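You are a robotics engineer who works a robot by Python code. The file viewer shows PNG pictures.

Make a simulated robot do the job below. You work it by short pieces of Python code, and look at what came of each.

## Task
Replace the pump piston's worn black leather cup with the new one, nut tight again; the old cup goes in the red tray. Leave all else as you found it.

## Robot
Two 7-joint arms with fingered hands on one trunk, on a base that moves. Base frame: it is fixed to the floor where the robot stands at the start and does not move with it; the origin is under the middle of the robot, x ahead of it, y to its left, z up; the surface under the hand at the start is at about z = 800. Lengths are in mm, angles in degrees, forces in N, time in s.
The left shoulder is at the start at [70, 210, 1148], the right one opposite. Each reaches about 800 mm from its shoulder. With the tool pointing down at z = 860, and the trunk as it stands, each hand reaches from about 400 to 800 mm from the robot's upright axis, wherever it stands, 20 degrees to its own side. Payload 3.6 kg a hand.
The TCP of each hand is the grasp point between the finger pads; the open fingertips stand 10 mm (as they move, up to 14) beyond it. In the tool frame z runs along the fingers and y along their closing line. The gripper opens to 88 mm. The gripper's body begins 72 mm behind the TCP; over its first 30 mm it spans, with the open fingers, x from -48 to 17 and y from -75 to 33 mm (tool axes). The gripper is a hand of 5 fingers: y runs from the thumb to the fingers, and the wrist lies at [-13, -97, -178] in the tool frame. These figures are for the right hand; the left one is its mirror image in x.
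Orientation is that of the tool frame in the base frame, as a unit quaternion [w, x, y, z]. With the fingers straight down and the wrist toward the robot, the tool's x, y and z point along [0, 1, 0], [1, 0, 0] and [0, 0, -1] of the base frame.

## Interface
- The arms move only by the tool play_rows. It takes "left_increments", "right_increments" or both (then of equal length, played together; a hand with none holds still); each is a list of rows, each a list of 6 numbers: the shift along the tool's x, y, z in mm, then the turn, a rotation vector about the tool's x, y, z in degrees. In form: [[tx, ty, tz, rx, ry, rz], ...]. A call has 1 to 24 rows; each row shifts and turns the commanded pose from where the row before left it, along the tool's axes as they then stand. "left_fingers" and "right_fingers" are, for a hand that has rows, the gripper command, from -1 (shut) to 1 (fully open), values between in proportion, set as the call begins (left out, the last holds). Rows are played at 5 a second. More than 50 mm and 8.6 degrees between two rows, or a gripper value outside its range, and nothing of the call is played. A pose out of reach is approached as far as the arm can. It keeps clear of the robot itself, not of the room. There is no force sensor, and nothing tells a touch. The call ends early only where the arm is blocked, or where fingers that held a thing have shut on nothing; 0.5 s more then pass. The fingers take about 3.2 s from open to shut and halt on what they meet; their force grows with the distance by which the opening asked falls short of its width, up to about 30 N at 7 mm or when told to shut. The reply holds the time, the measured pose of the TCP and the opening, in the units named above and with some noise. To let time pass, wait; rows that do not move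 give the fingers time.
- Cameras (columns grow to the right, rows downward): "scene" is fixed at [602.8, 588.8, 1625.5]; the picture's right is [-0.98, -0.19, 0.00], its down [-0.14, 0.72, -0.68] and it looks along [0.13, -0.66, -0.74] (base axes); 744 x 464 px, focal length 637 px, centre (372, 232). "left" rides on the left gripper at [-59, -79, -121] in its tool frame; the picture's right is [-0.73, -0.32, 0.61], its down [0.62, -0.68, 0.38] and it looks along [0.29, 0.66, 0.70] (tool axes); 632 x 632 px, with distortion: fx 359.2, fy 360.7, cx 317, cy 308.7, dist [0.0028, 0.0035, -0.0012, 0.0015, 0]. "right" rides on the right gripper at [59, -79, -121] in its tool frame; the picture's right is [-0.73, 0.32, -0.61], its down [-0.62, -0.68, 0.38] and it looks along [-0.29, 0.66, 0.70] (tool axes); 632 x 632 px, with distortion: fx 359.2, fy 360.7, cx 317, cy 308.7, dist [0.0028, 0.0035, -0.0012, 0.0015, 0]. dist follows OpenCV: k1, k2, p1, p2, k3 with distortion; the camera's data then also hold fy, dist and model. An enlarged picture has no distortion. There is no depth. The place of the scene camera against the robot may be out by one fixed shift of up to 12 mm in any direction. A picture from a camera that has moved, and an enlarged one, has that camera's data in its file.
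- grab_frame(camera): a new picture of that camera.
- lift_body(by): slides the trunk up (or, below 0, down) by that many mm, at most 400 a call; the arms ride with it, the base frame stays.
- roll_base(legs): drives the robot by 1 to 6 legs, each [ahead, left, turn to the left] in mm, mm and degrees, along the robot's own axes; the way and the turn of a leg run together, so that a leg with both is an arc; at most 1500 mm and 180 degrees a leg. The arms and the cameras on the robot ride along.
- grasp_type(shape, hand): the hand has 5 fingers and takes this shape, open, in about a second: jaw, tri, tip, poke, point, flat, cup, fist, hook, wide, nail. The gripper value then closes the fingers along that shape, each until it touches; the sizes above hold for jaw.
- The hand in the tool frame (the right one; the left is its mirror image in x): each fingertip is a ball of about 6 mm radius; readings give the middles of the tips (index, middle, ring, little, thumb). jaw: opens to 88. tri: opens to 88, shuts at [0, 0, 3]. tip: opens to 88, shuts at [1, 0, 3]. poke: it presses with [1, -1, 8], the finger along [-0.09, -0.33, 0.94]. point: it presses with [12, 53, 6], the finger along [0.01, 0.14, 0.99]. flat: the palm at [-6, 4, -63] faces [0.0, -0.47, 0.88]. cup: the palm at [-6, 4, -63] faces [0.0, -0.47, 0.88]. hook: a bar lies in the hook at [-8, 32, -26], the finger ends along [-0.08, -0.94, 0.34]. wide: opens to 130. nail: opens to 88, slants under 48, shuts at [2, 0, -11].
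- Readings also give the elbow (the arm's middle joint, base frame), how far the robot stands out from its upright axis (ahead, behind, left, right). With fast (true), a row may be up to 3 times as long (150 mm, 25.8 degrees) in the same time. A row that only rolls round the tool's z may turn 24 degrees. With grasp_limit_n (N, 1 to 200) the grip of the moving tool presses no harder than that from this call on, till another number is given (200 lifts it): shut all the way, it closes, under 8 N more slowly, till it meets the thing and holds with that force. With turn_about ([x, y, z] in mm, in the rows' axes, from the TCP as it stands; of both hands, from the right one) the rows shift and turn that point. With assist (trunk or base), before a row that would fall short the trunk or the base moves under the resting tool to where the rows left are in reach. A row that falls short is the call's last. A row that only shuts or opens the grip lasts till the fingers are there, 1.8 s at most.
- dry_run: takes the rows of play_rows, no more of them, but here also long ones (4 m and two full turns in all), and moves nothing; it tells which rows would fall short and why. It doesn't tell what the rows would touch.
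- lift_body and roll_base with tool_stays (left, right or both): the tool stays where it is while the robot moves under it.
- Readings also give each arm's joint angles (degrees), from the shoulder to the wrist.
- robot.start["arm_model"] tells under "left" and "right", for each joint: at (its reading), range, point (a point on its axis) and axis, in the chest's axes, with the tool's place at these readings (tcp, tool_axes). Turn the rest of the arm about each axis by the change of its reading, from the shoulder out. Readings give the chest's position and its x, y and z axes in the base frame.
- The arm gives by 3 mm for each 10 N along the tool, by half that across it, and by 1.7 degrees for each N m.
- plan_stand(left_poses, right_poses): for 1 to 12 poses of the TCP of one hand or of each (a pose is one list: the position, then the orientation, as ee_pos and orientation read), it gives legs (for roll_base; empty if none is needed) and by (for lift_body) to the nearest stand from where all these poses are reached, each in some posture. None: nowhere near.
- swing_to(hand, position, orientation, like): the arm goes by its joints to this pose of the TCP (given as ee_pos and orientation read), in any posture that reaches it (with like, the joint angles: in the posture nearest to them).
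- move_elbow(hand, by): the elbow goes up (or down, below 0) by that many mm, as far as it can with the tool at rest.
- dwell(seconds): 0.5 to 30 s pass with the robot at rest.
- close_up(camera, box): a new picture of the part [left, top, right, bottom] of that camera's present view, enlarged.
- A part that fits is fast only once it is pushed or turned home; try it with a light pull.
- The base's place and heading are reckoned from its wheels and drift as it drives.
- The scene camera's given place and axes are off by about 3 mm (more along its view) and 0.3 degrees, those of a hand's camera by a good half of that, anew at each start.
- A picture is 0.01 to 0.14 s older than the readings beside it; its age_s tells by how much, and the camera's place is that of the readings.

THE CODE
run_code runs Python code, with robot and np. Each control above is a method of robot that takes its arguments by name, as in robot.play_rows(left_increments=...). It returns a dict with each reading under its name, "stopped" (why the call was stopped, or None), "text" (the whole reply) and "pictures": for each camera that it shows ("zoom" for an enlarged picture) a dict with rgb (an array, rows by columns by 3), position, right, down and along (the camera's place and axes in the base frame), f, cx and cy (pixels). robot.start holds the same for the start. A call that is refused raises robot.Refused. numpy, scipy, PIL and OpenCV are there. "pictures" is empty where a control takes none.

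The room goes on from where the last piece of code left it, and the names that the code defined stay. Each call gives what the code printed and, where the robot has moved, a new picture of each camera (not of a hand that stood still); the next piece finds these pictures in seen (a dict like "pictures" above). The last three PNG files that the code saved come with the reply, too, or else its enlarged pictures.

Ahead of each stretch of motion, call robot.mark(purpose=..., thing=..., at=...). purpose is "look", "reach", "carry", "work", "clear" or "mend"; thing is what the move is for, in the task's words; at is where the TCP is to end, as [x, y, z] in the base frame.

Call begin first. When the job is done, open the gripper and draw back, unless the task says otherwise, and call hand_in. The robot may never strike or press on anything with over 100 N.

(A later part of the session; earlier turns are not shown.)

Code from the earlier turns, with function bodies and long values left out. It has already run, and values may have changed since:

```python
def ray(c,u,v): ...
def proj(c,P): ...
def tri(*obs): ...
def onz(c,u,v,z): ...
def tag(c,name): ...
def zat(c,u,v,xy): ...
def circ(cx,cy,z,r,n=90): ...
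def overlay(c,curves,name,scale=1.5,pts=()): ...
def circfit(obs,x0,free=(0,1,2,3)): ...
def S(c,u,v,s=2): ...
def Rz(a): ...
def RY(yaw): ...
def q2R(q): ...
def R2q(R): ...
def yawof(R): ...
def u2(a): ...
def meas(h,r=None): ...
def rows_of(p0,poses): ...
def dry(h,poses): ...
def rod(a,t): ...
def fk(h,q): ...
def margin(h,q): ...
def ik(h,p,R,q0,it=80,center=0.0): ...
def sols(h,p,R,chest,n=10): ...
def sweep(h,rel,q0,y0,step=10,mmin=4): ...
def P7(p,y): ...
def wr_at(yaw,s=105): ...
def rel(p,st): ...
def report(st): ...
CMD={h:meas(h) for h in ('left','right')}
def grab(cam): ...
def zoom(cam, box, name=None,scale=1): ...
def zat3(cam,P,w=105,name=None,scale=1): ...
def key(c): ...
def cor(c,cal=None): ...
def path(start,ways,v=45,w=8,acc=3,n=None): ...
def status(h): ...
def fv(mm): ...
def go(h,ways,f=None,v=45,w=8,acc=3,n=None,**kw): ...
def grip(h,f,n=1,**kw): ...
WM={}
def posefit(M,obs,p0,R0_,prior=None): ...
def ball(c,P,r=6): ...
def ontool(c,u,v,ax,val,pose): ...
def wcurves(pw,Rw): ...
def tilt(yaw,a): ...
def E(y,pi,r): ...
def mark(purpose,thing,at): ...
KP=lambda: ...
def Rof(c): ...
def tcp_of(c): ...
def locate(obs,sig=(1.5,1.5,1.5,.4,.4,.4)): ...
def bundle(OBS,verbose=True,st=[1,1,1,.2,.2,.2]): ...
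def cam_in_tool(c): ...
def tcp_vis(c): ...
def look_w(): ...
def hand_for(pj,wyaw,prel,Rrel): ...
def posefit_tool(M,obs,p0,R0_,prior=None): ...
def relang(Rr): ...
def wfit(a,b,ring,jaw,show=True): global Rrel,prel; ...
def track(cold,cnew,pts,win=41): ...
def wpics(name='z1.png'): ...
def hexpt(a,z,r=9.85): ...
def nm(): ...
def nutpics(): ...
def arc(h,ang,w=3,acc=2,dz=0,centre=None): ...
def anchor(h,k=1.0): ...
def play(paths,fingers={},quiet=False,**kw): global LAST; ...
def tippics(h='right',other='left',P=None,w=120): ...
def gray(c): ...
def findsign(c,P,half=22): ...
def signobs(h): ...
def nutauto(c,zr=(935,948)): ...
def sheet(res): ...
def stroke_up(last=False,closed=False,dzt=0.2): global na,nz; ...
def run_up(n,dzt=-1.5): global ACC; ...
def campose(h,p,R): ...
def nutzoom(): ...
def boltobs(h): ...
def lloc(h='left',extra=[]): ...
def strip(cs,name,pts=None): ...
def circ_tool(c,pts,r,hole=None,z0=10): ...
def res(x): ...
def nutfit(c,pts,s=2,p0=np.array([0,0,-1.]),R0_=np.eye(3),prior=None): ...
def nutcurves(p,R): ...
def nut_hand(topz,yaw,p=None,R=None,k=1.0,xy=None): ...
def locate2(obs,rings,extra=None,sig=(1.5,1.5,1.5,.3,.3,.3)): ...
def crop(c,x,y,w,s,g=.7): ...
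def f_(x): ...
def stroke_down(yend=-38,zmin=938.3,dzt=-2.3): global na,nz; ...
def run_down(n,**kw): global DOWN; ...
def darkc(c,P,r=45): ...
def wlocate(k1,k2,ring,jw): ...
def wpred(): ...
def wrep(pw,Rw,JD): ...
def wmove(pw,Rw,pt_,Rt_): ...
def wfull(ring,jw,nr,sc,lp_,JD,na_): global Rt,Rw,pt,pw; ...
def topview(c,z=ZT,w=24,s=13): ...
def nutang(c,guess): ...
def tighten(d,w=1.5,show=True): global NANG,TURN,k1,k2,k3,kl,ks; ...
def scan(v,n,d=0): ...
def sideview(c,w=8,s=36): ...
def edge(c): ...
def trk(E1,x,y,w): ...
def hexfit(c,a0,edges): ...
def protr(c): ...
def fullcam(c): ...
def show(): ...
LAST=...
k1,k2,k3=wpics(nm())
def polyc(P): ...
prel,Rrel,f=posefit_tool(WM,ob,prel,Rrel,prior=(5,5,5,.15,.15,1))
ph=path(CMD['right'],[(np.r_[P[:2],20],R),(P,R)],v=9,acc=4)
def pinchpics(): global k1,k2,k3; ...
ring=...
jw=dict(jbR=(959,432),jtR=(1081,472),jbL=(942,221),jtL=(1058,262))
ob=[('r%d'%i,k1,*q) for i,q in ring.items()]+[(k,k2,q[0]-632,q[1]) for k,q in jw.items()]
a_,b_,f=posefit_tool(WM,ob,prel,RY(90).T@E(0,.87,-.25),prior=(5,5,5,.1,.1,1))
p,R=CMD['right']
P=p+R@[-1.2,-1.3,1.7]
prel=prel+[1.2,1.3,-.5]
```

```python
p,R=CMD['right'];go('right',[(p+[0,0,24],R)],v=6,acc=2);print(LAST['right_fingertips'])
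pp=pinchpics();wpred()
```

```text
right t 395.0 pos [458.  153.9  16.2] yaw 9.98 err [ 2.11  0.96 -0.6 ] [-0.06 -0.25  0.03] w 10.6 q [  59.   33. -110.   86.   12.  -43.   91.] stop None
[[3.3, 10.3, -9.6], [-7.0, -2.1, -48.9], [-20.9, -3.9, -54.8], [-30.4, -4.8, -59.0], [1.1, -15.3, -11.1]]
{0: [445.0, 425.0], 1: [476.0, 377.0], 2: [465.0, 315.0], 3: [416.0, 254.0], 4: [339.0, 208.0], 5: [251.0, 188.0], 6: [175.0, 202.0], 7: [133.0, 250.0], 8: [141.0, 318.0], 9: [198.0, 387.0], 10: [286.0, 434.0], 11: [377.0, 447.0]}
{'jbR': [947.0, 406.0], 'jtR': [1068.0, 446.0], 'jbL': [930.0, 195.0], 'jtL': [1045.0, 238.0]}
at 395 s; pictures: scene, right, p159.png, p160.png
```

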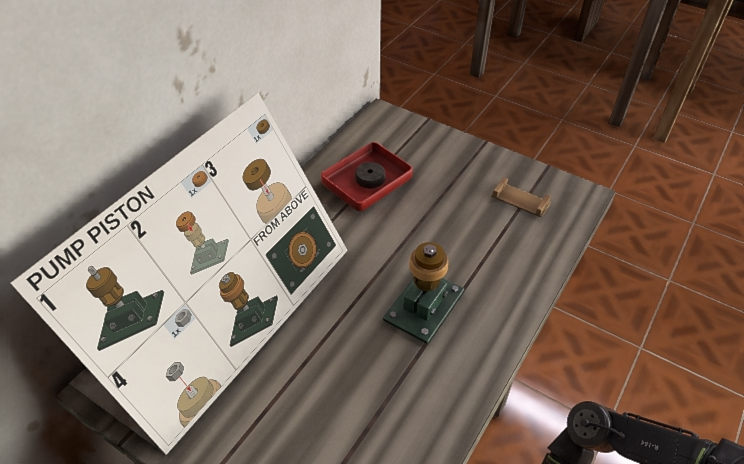

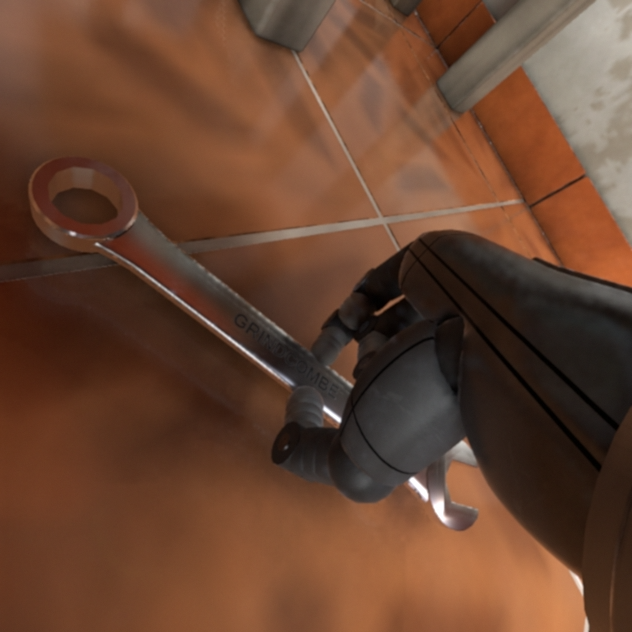

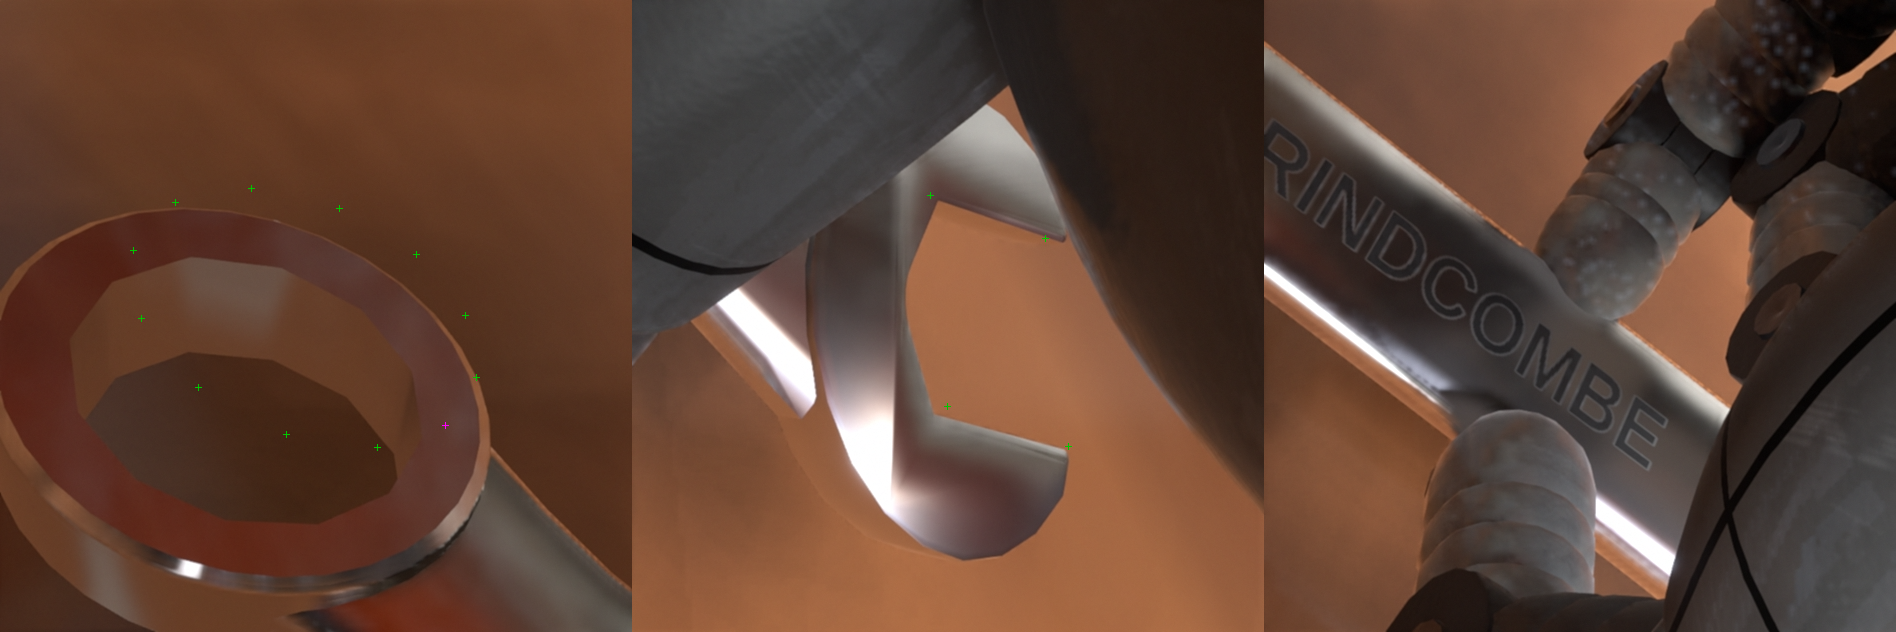

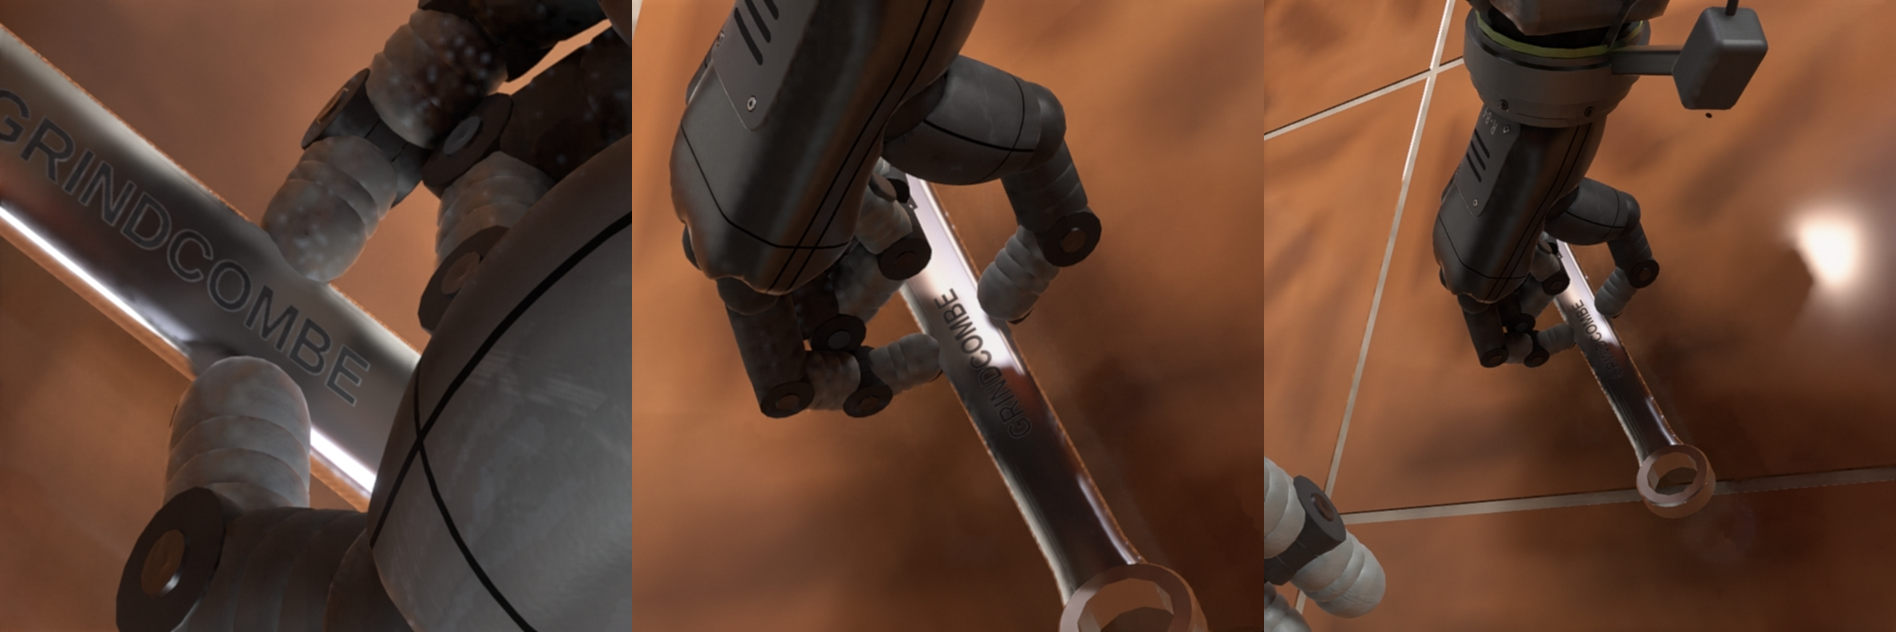

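```python
ring={0:(390,495),1:(422,442),2:(412,374),3:(361,309),4:(282,267),5:(191,257),6:(112,282),7:(69,340),8:(78,413),9:(137,479),10:(226,520),11:(318,524)}
jw=dict(jbR=(935,414),jtR=(1067,451),jbL=(936,200),jtL=(1066,240))
wfit(k1,k2,ring,jw);print('s89',prel+Rrel@[-89,0,0])
def wtrack(verbose=True):
    "follow the wrench in the hand by the edges of its ring and jaw"
    global prel,Rrel,k1,k2,k3
    k1,k2,k3=wpics(nm())
    segs=[(k1,WM['r%d'%i],WM['r%d'%((i+1)%12)]) for i in range(12)]+[(k2,WM['jbR'],WM['jtR']),(k2,WM['jbL'],WM['jtL'])]
    return k1,k2,k3
ref=wpics(nm())
p,R=CMD['right'];go('right',[(p+[-8,0,30],R)],v=3,acc=2);print(LAST['right_fingertips'])
pp=pinchpics();wpred()
```

```text
in hand [-87.17  -1.12  -9.03] [ 0.87 -0.54  7.34] s98 [10.81 -2.61 -8.1 ] res 4.144940517048553
s89 [ 1.81 -2.47 -8.18]
right t 397.6 pos [448.6 153.   46.8] yaw 9.82 err [0.71 0.06 0.  ] [-0.06 -0.25 -0.13] w 10.5 q [  62.   36. -111.   93.   14.  -47.   91.] stop None
[[3.3, 10.3, -9.6], [-7.0, -2.1, -48.9], [-20.9, -3.9, -54.8], [-30.4, -4.8, -59.0], [1.1, -15.3, -11.1]]
{0: [450.0, 420.0], 1: [483.0, 364.0], 2: [472.0, 298.0], 3: [421.0, 236.0], 4: [341.0, 195.0], 5: [251.0, 184.0], 6: [172.0, 209.0], 7: [130.0, 265.0], 8: [139.0, 338.0], 9: [198.0, 406.0], 10: [287.0, 447.0], 11: [380.0, 451.0]}
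{'jbR': [940.0, 409.0], 'jtR': [1072.0, 445.0], 'jbL': [943.0, 197.0], 'jtL': [1069.0, 235.0]}
at 398 s; pictures: scene, right, p161.png, p162.png, p163.png
```

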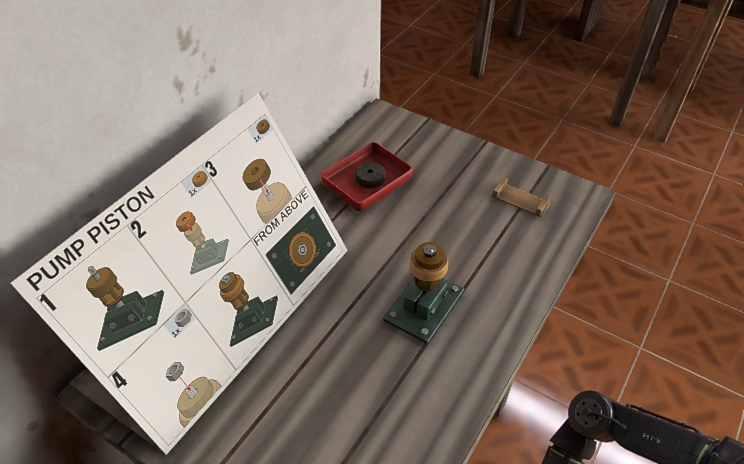

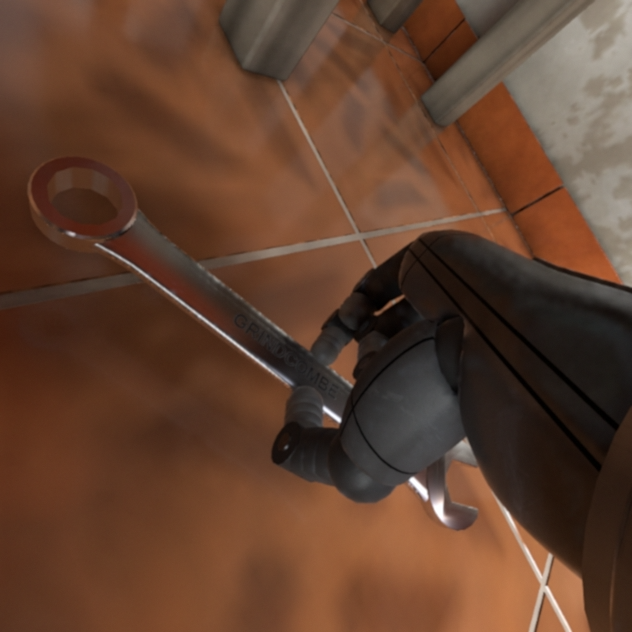

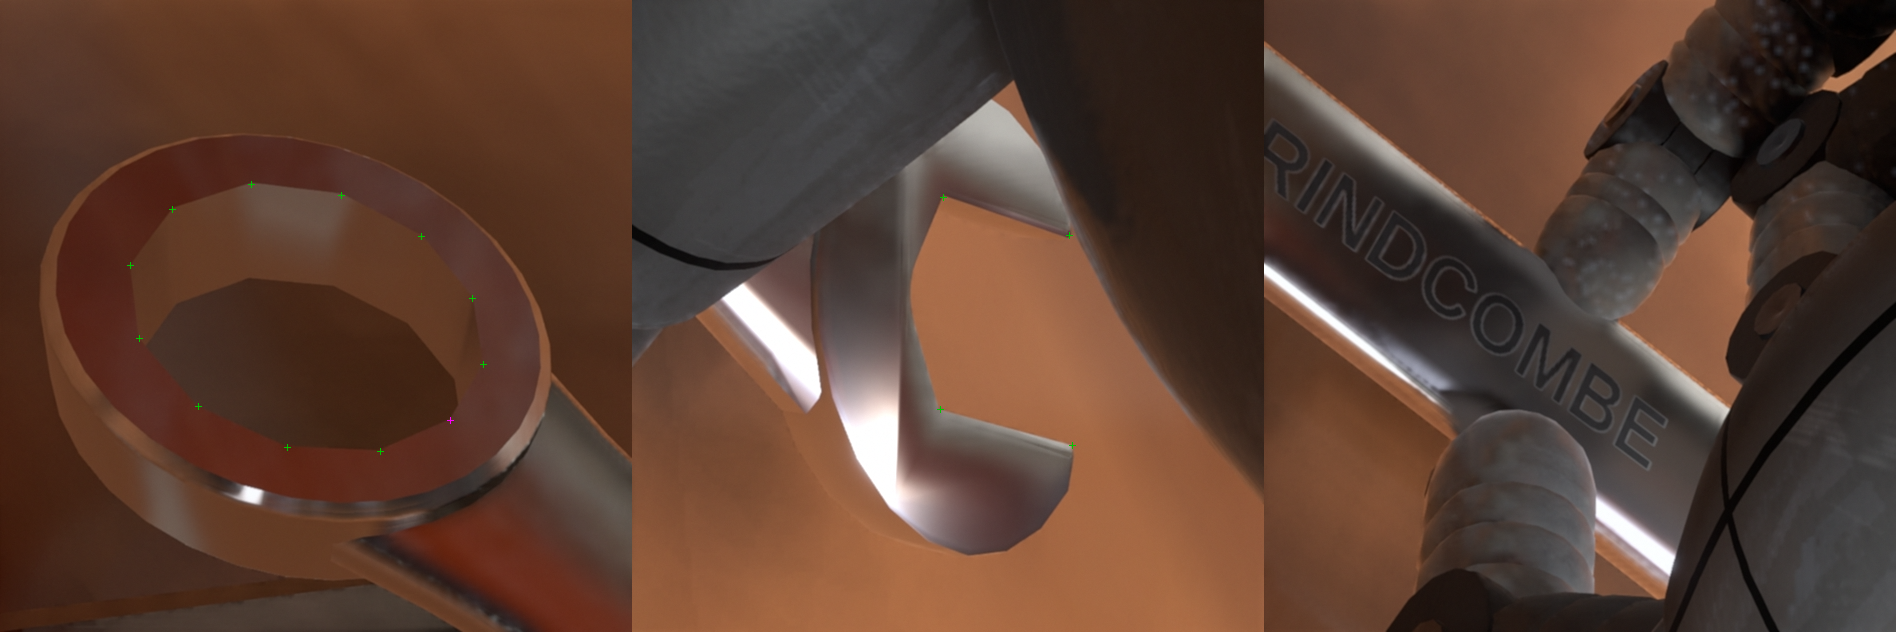

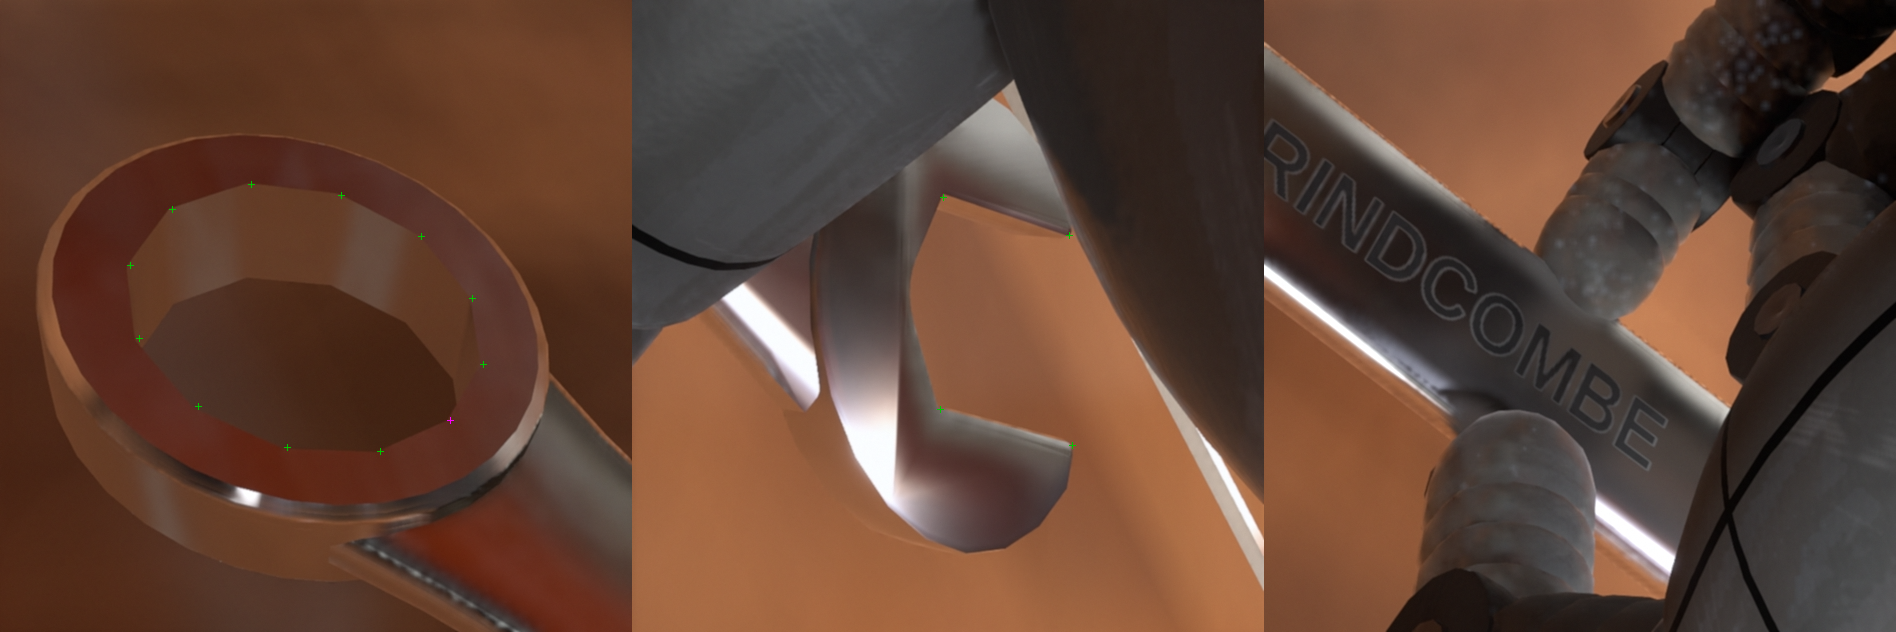

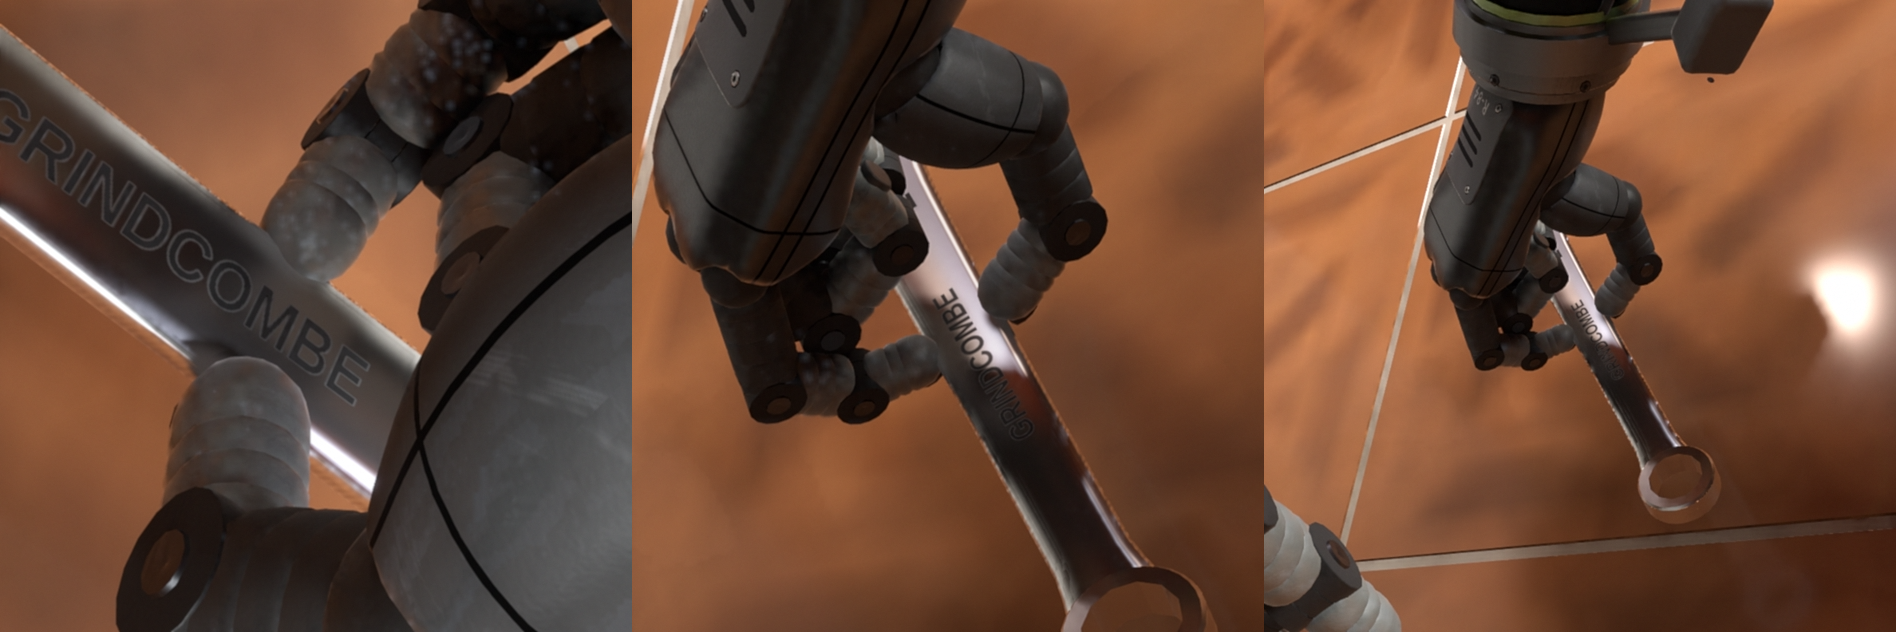

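```python
mark('mend','wrench',[487,-277,813])
p,R=CMD['right'];go('right',[(np.array([385,160,140.]),R),(np.array([365,165,248.]),R)],v=14,acc=4);show()
k1,k2,k3=wpics(nm())
```

```text
right t 401.9 pos [365.8 164.7 248.5] yaw 9.82 err [ 0.8 -0.3  0.5] [-0.06 -0.25 -0.13] w 10.1 q [  82.   50. -105.  137.   32.  -75.   88.] stop None
{'t': 401.9, 'stopped': None, 'right_ee_pos': [365.8, 164.7, 248.5], 'right_elbow': [238.6, -145.3, 491.7], 'right_joint angles': [81.6, 50.2, -104.8, 136.7, 32.5, -75.4, 87.9], 'right_width': 10.1, 'left_ee_pos': [422.8, 449.7, 276.4], 'left_elbow': [194.3, 740.6, 522.9], 'robot x, y, heading': [-46.1, 281.3, 0.2], 'trunk travel left (down, up)': [-64.0, 876.0]} yaw 9.816846851542376
at 402 s; pictures: scene, right, p164.png
```

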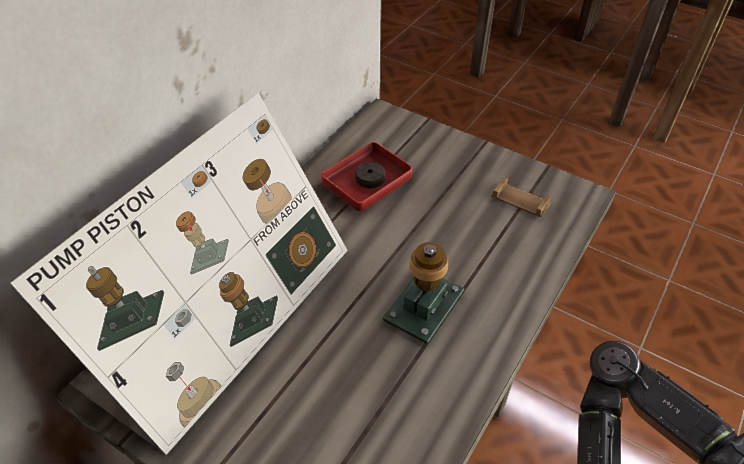

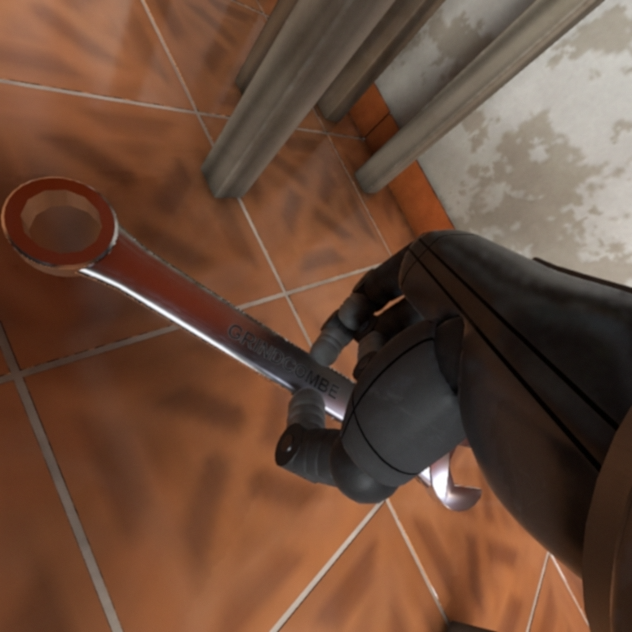

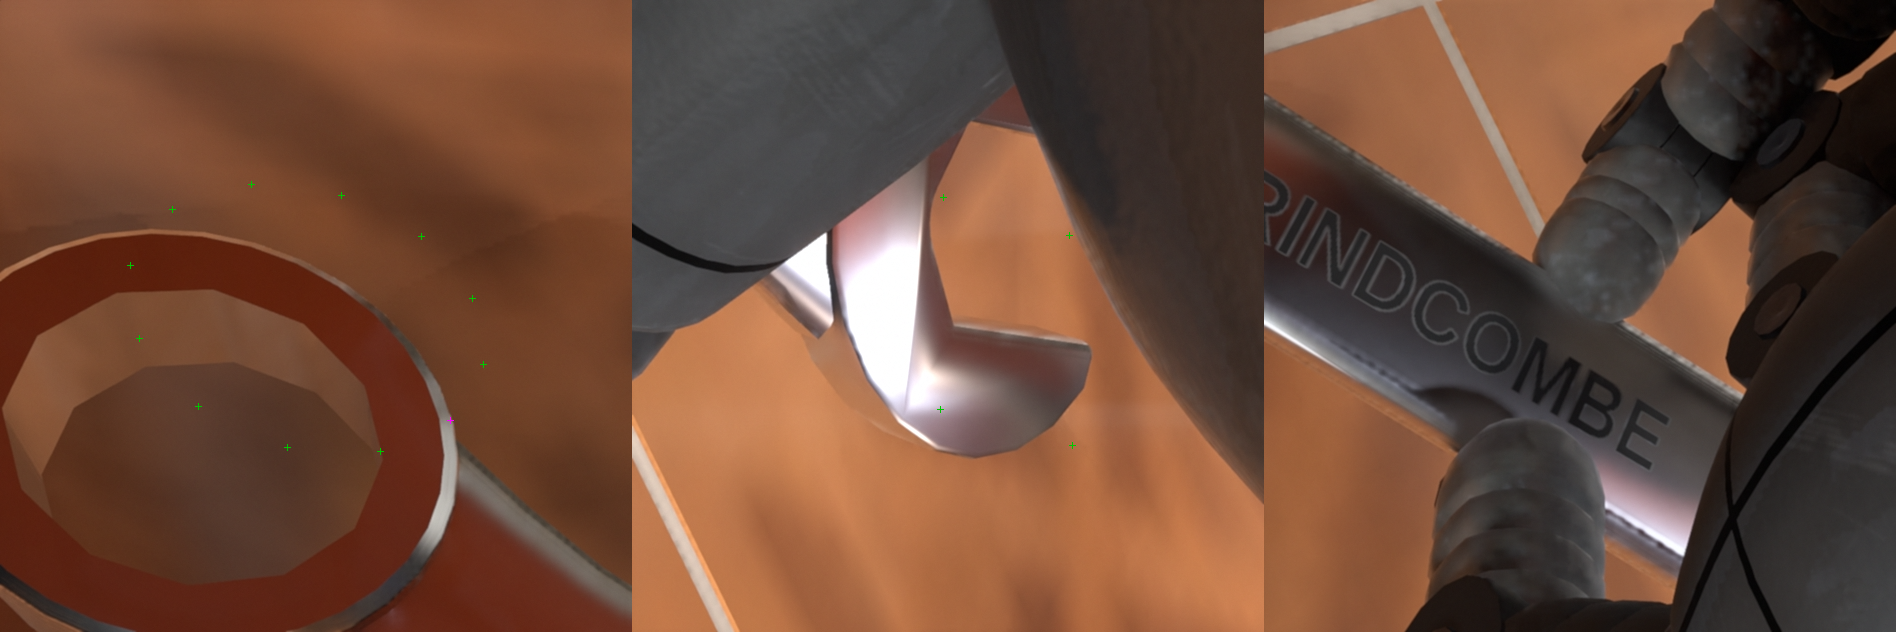

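```python
ring={0:(355,528),1:(383,457),2:(364,383),3:(304,323),4:(213,290),5:(116,293),6:(37,336),7:(2,408),8:(22,490),9:(93,555),10:(190,585),11:(286,574)}
jw=dict(jbR=(953,324),jtR=(1090,344),jbL=(970,120))
wfit(k1,k2,ring,jw);print('s89',prel+Rrel@[-89,0,0],LAST['right_fingertips'])
for y in (-8.3,8.3):print([np.round(prel+Rrel@[-89,y,z],1) for z in (2.3,-2.3)])
pp=pinchpics()
```

```text
in hand [-86.95   7.09 -11.04] [ 6.23 -2.04 17.48] s98 [10.41 -3.54 -7.56] res 1.7151305701349884
s89 [ 1.47 -2.56 -7.88] [[3.2, 9.0, -10.6], [-7.0, -2.1, -48.9], [-20.9, -3.9, -54.8], [-30.4, -4.8, -59.0], [0.7, -15.0, -11.2]]
[array([  0.5, -11.1,  -7.6]), array([ 0.5, -9.7, -3.2])]
[array([  2.4,   4.6, -12.6]), array([ 2.4,  6. , -8.2])]
at 402 s; pictures: p165.png, p166.png
```

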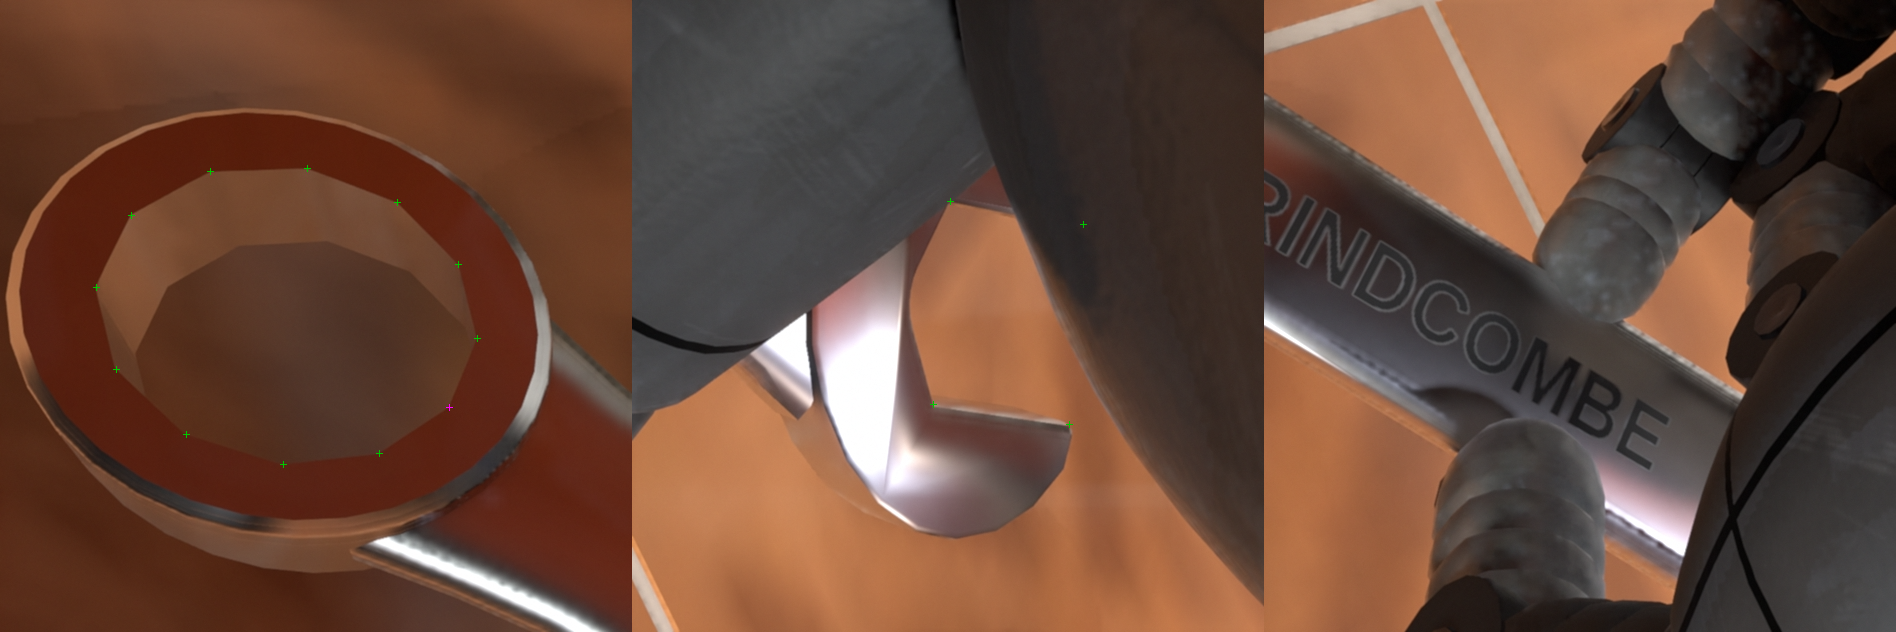

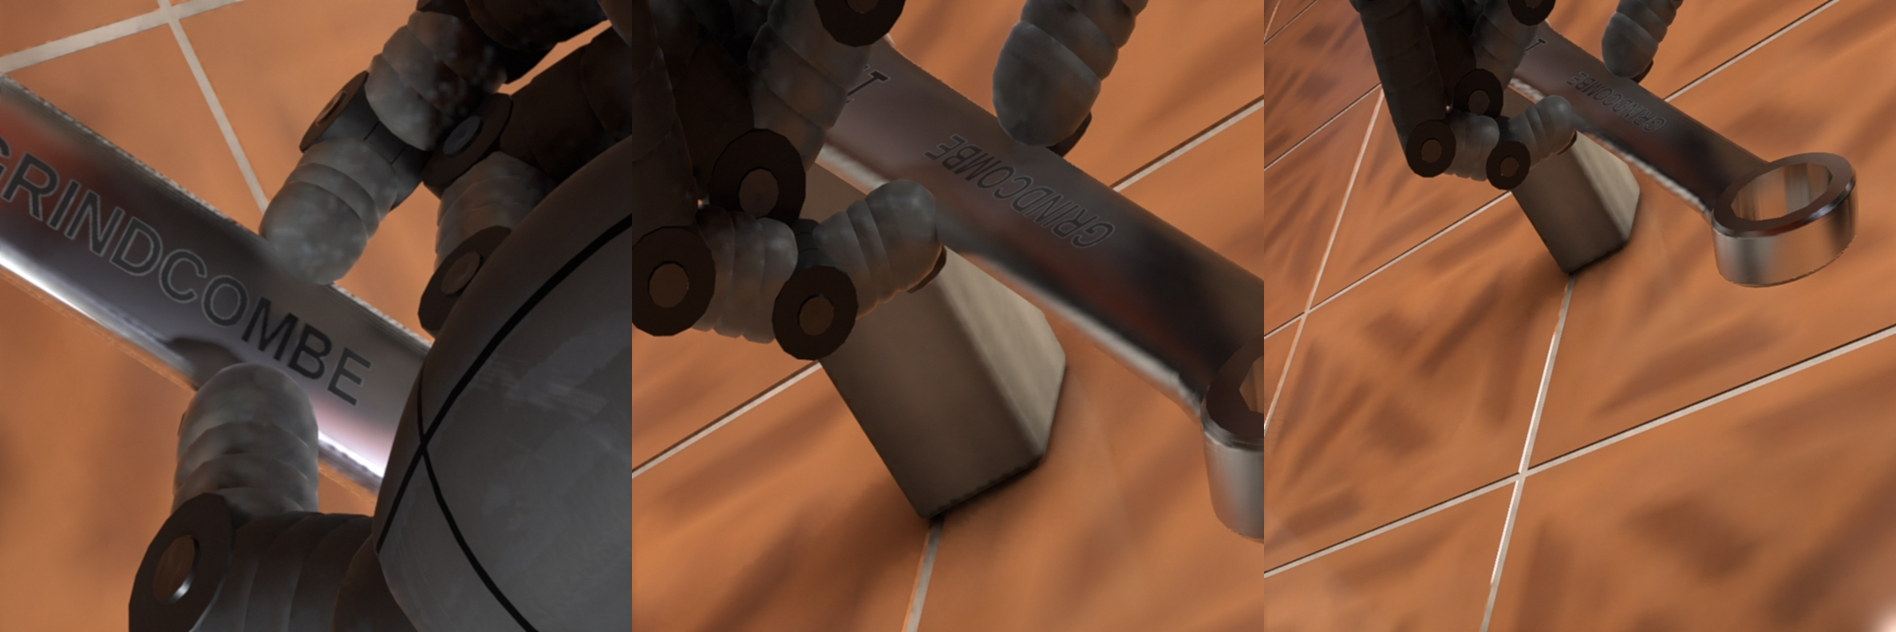

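```python
LAST=robot.lift_body(by=120);show();print(LAST['right_fingertips'])
k1,k2,k3=wpics(nm())
```

```text
{'t': 404.0, 'stopped': None, 'right_ee_pos': [366.5, 165.4, 367.6], 'right_elbow': [239.3, -146.3, 610.1], 'right_joint angles': [81.5, 50.2, -105.2, 136.5, 32.1, -75.2, 88.1], 'right_width': 10.0, 'left_ee_pos': [422.3, 450.1, 395.3], 'left_elbow': [195.7, 741.2, 646.8], 'robot x, y, heading': [-46.1, 281.3, 0.2], 'trunk travel left (down, up)': [-184.0, 756.0]} yaw 9.816846851542376
[[3.2, 9.0, -10.6], [-7.0, -2.1, -48.9], [-20.9, -3.9, -54.8], [-30.4, -4.8, -59.0], [0.7, -15.0, -11.2]]
at 404 s; pictures: scene, right, left, p167.png
```

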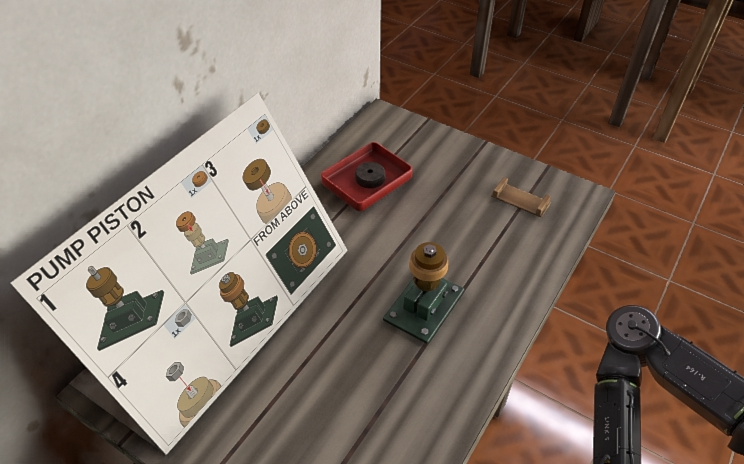

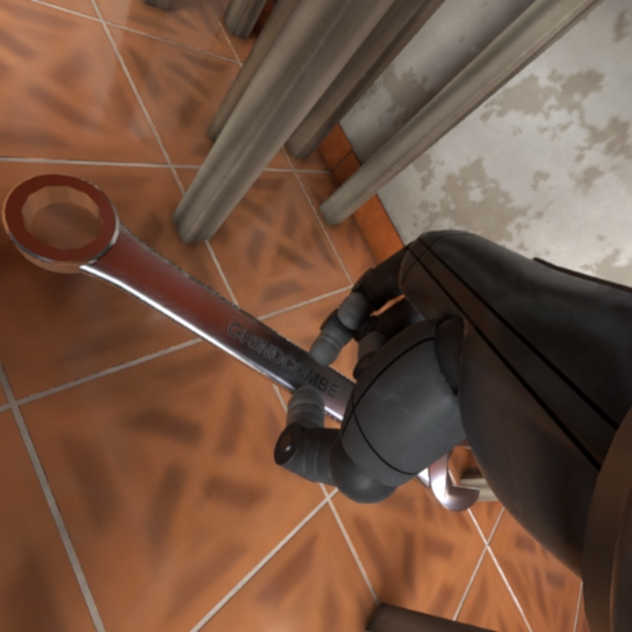

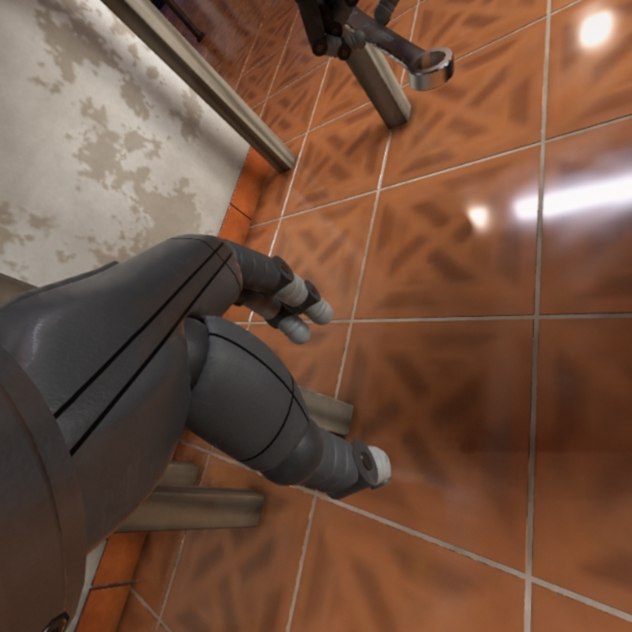

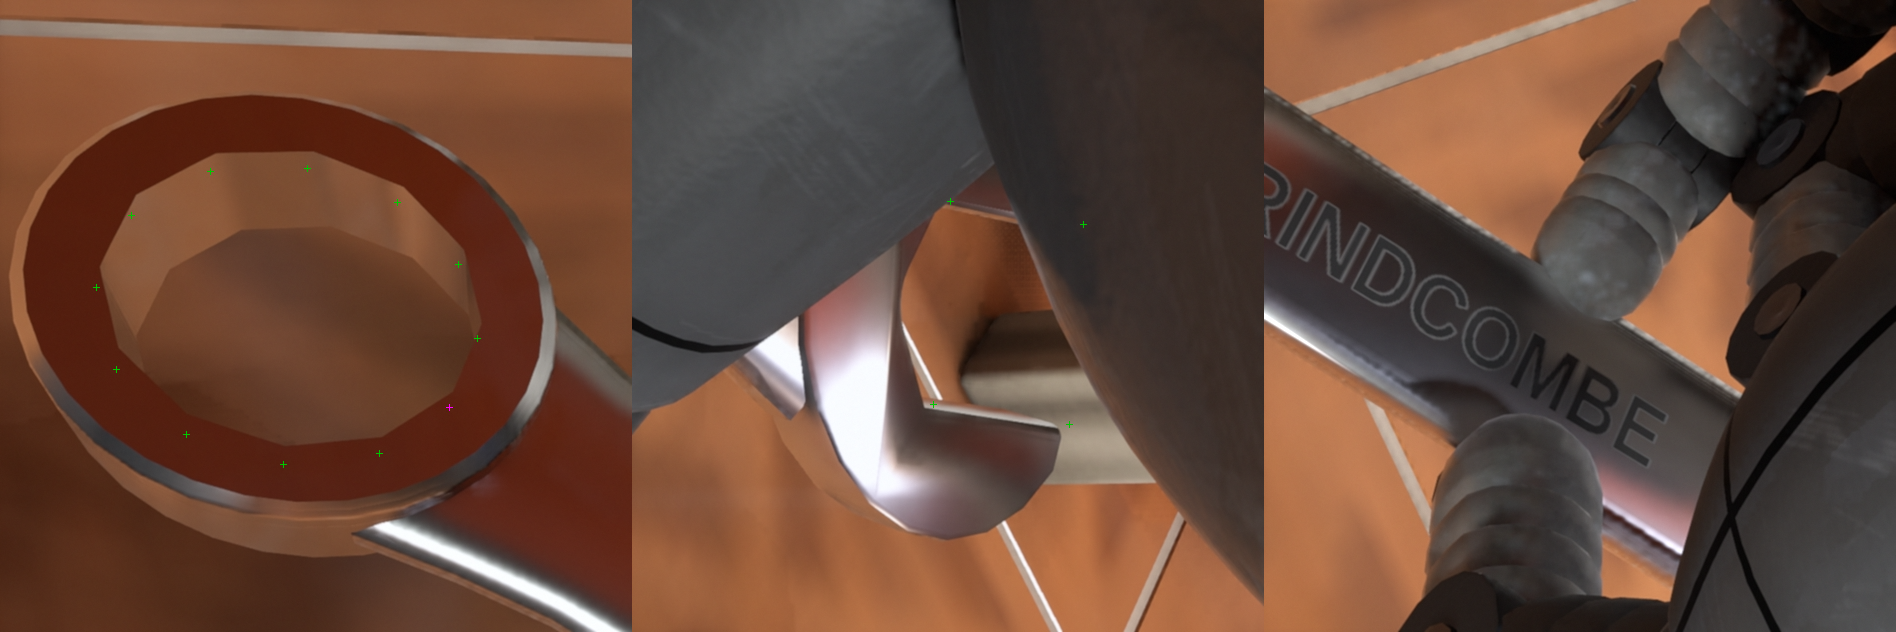

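```python
LAST=robot.lift_body(by=250);show();print(LAST['right_fingertips'])
k1,k2,k3=wpics(nm())
```

```text
{'t': 407.6, 'stopped': None, 'right_ee_pos': [365.3, 165.7, 617.4], 'right_elbow': [241.1, -147.0, 860.3], 'right_joint angles': [82.2, 50.2, -105.5, 136.7, 32.5, -75.2, 88.3], 'right_width': 10.6, 'left_ee_pos': [421.5, 449.8, 645.9], 'left_elbow': [195.9, 745.1, 896.9], 'robot x, y, heading': [-46.1, 281.3, 0.2], 'trunk travel left (down, up)': [-434.0, 506.0]} yaw 9.816846851542376
[[1.7, 10.7, -9.6], [-7.0, -2.1, -48.9], [-20.9, -3.9, -54.8], [-30.4, -4.8, -59.0], [2.4, -15.0, -11.9]]
at 408 s; pictures: scene, right, left, p168.png
```

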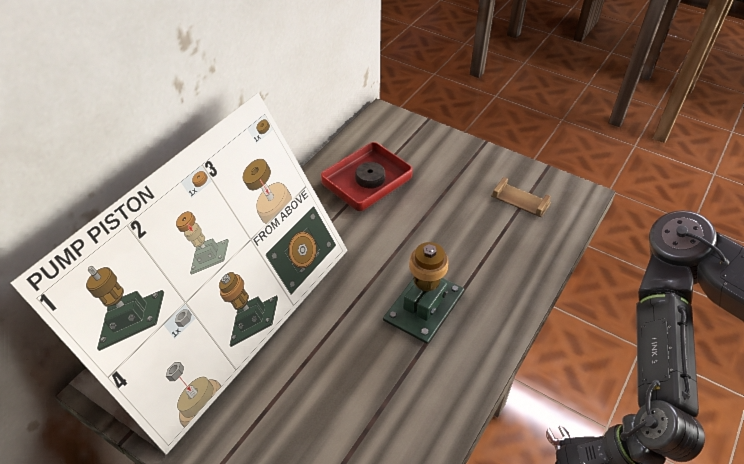

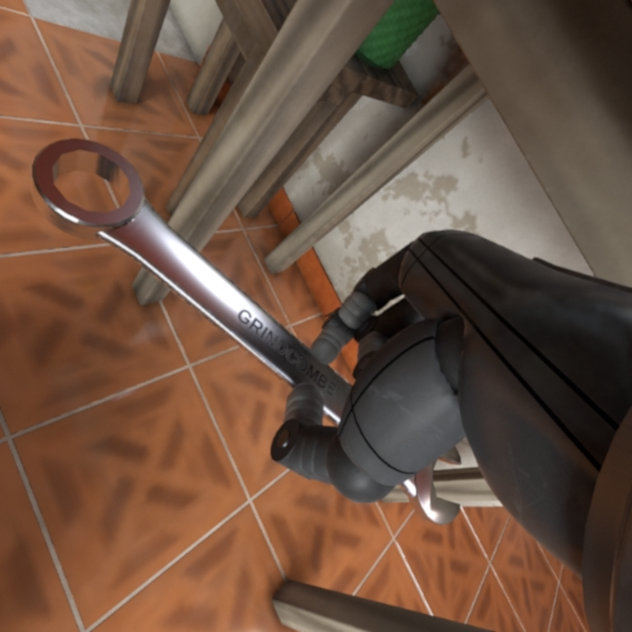

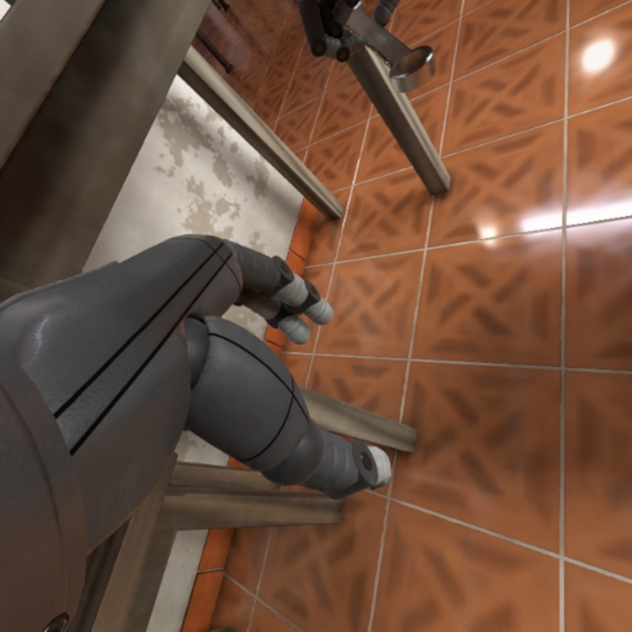

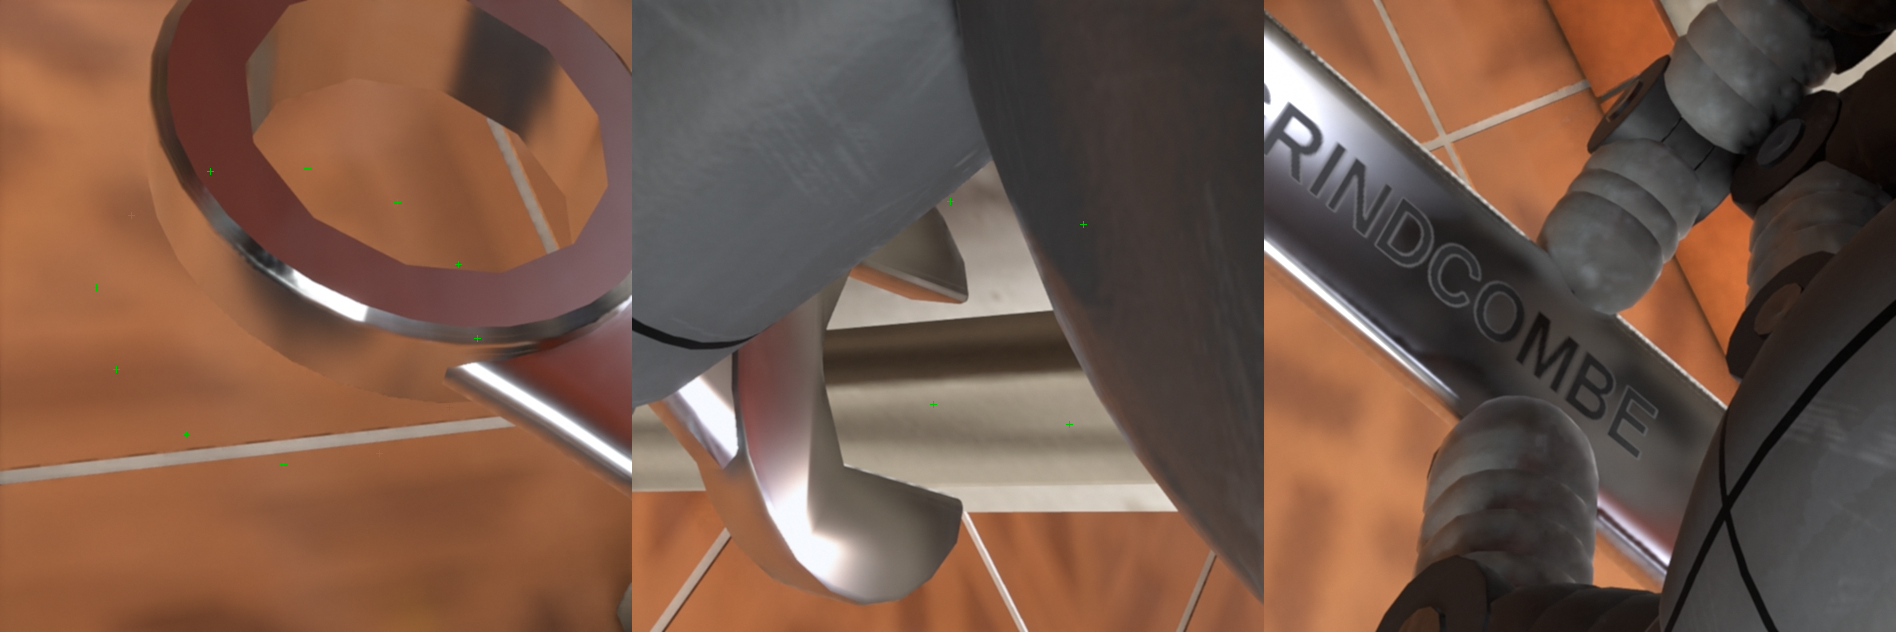

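```python
ring={0:(574,244),1:(608,185),2:(598,112),3:(545,46),6:(289,4),7:(246,63),8:(254,142),9:(313,217),10:(405,264),11:(501,273)}
wfit(k1,k2,ring,dict(jbR=(842,465),jtR=(962,501),jtL=(968,299)));print('s89',prel+Rrel@[-89,0,0])
LAST=robot.lift_body(by=250);show();print(LAST['right_fingertips'])
k1,k2,k3=wpics(nm());wpred()
```

```text
in hand [-86.39   0.89  -1.18] [1.29 4.02 8.27] s98 [11.34 -1.3  -8.04] res 1.931254081221823
s89 [ 2.37 -1.1  -7.41]
{'t': 411.1, 'stopped': None, 'right_ee_pos': [366.7, 164.4, 867.7], 'right_elbow': [238.9, -148.3, 1108.5], 'right_joint angles': [81.7, 50.3, -105.3, 136.8, 32.1, -75.2, 88.2], 'right_width': 10.4, 'left_ee_pos': [423.4, 451.2, 895.1], 'left_elbow': [196.9, 741.3, 1144.6], 'robot x, y, heading': [-46.1, 281.3, 0.2], 'trunk travel left (down, up)': [-684.0, 256.0]} yaw 9.816846851542376
[[2.4, 9.8, -10.7], [-7.0, -2.1, -48.9], [-20.9, -3.9, -54.8], [-30.4, -4.8, -59.0], [0.6, -14.8, -10.8]]
{0: [452.0, 428.0], 1: [486.0, 370.0], 2: [476.0, 299.0], 3: [424.0, 232.0], 4: [343.0, 184.0], 5: [249.0, 167.0], 6: [167.0, 191.0], 7: [123.0, 250.0], 8: [132.0, 329.0], 9: [193.0, 403.0], 10: [285.0, 450.0], 11: [379.0, 458.0]}
{'jbR': [934.0, 405.0], 'jtR': [1051.0, 439.0], 'jbL': [947.0, 202.0], 'jtL': [1059.0, 239.0]}
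at 411 s; pictures: scene, right, left, p169.png
```

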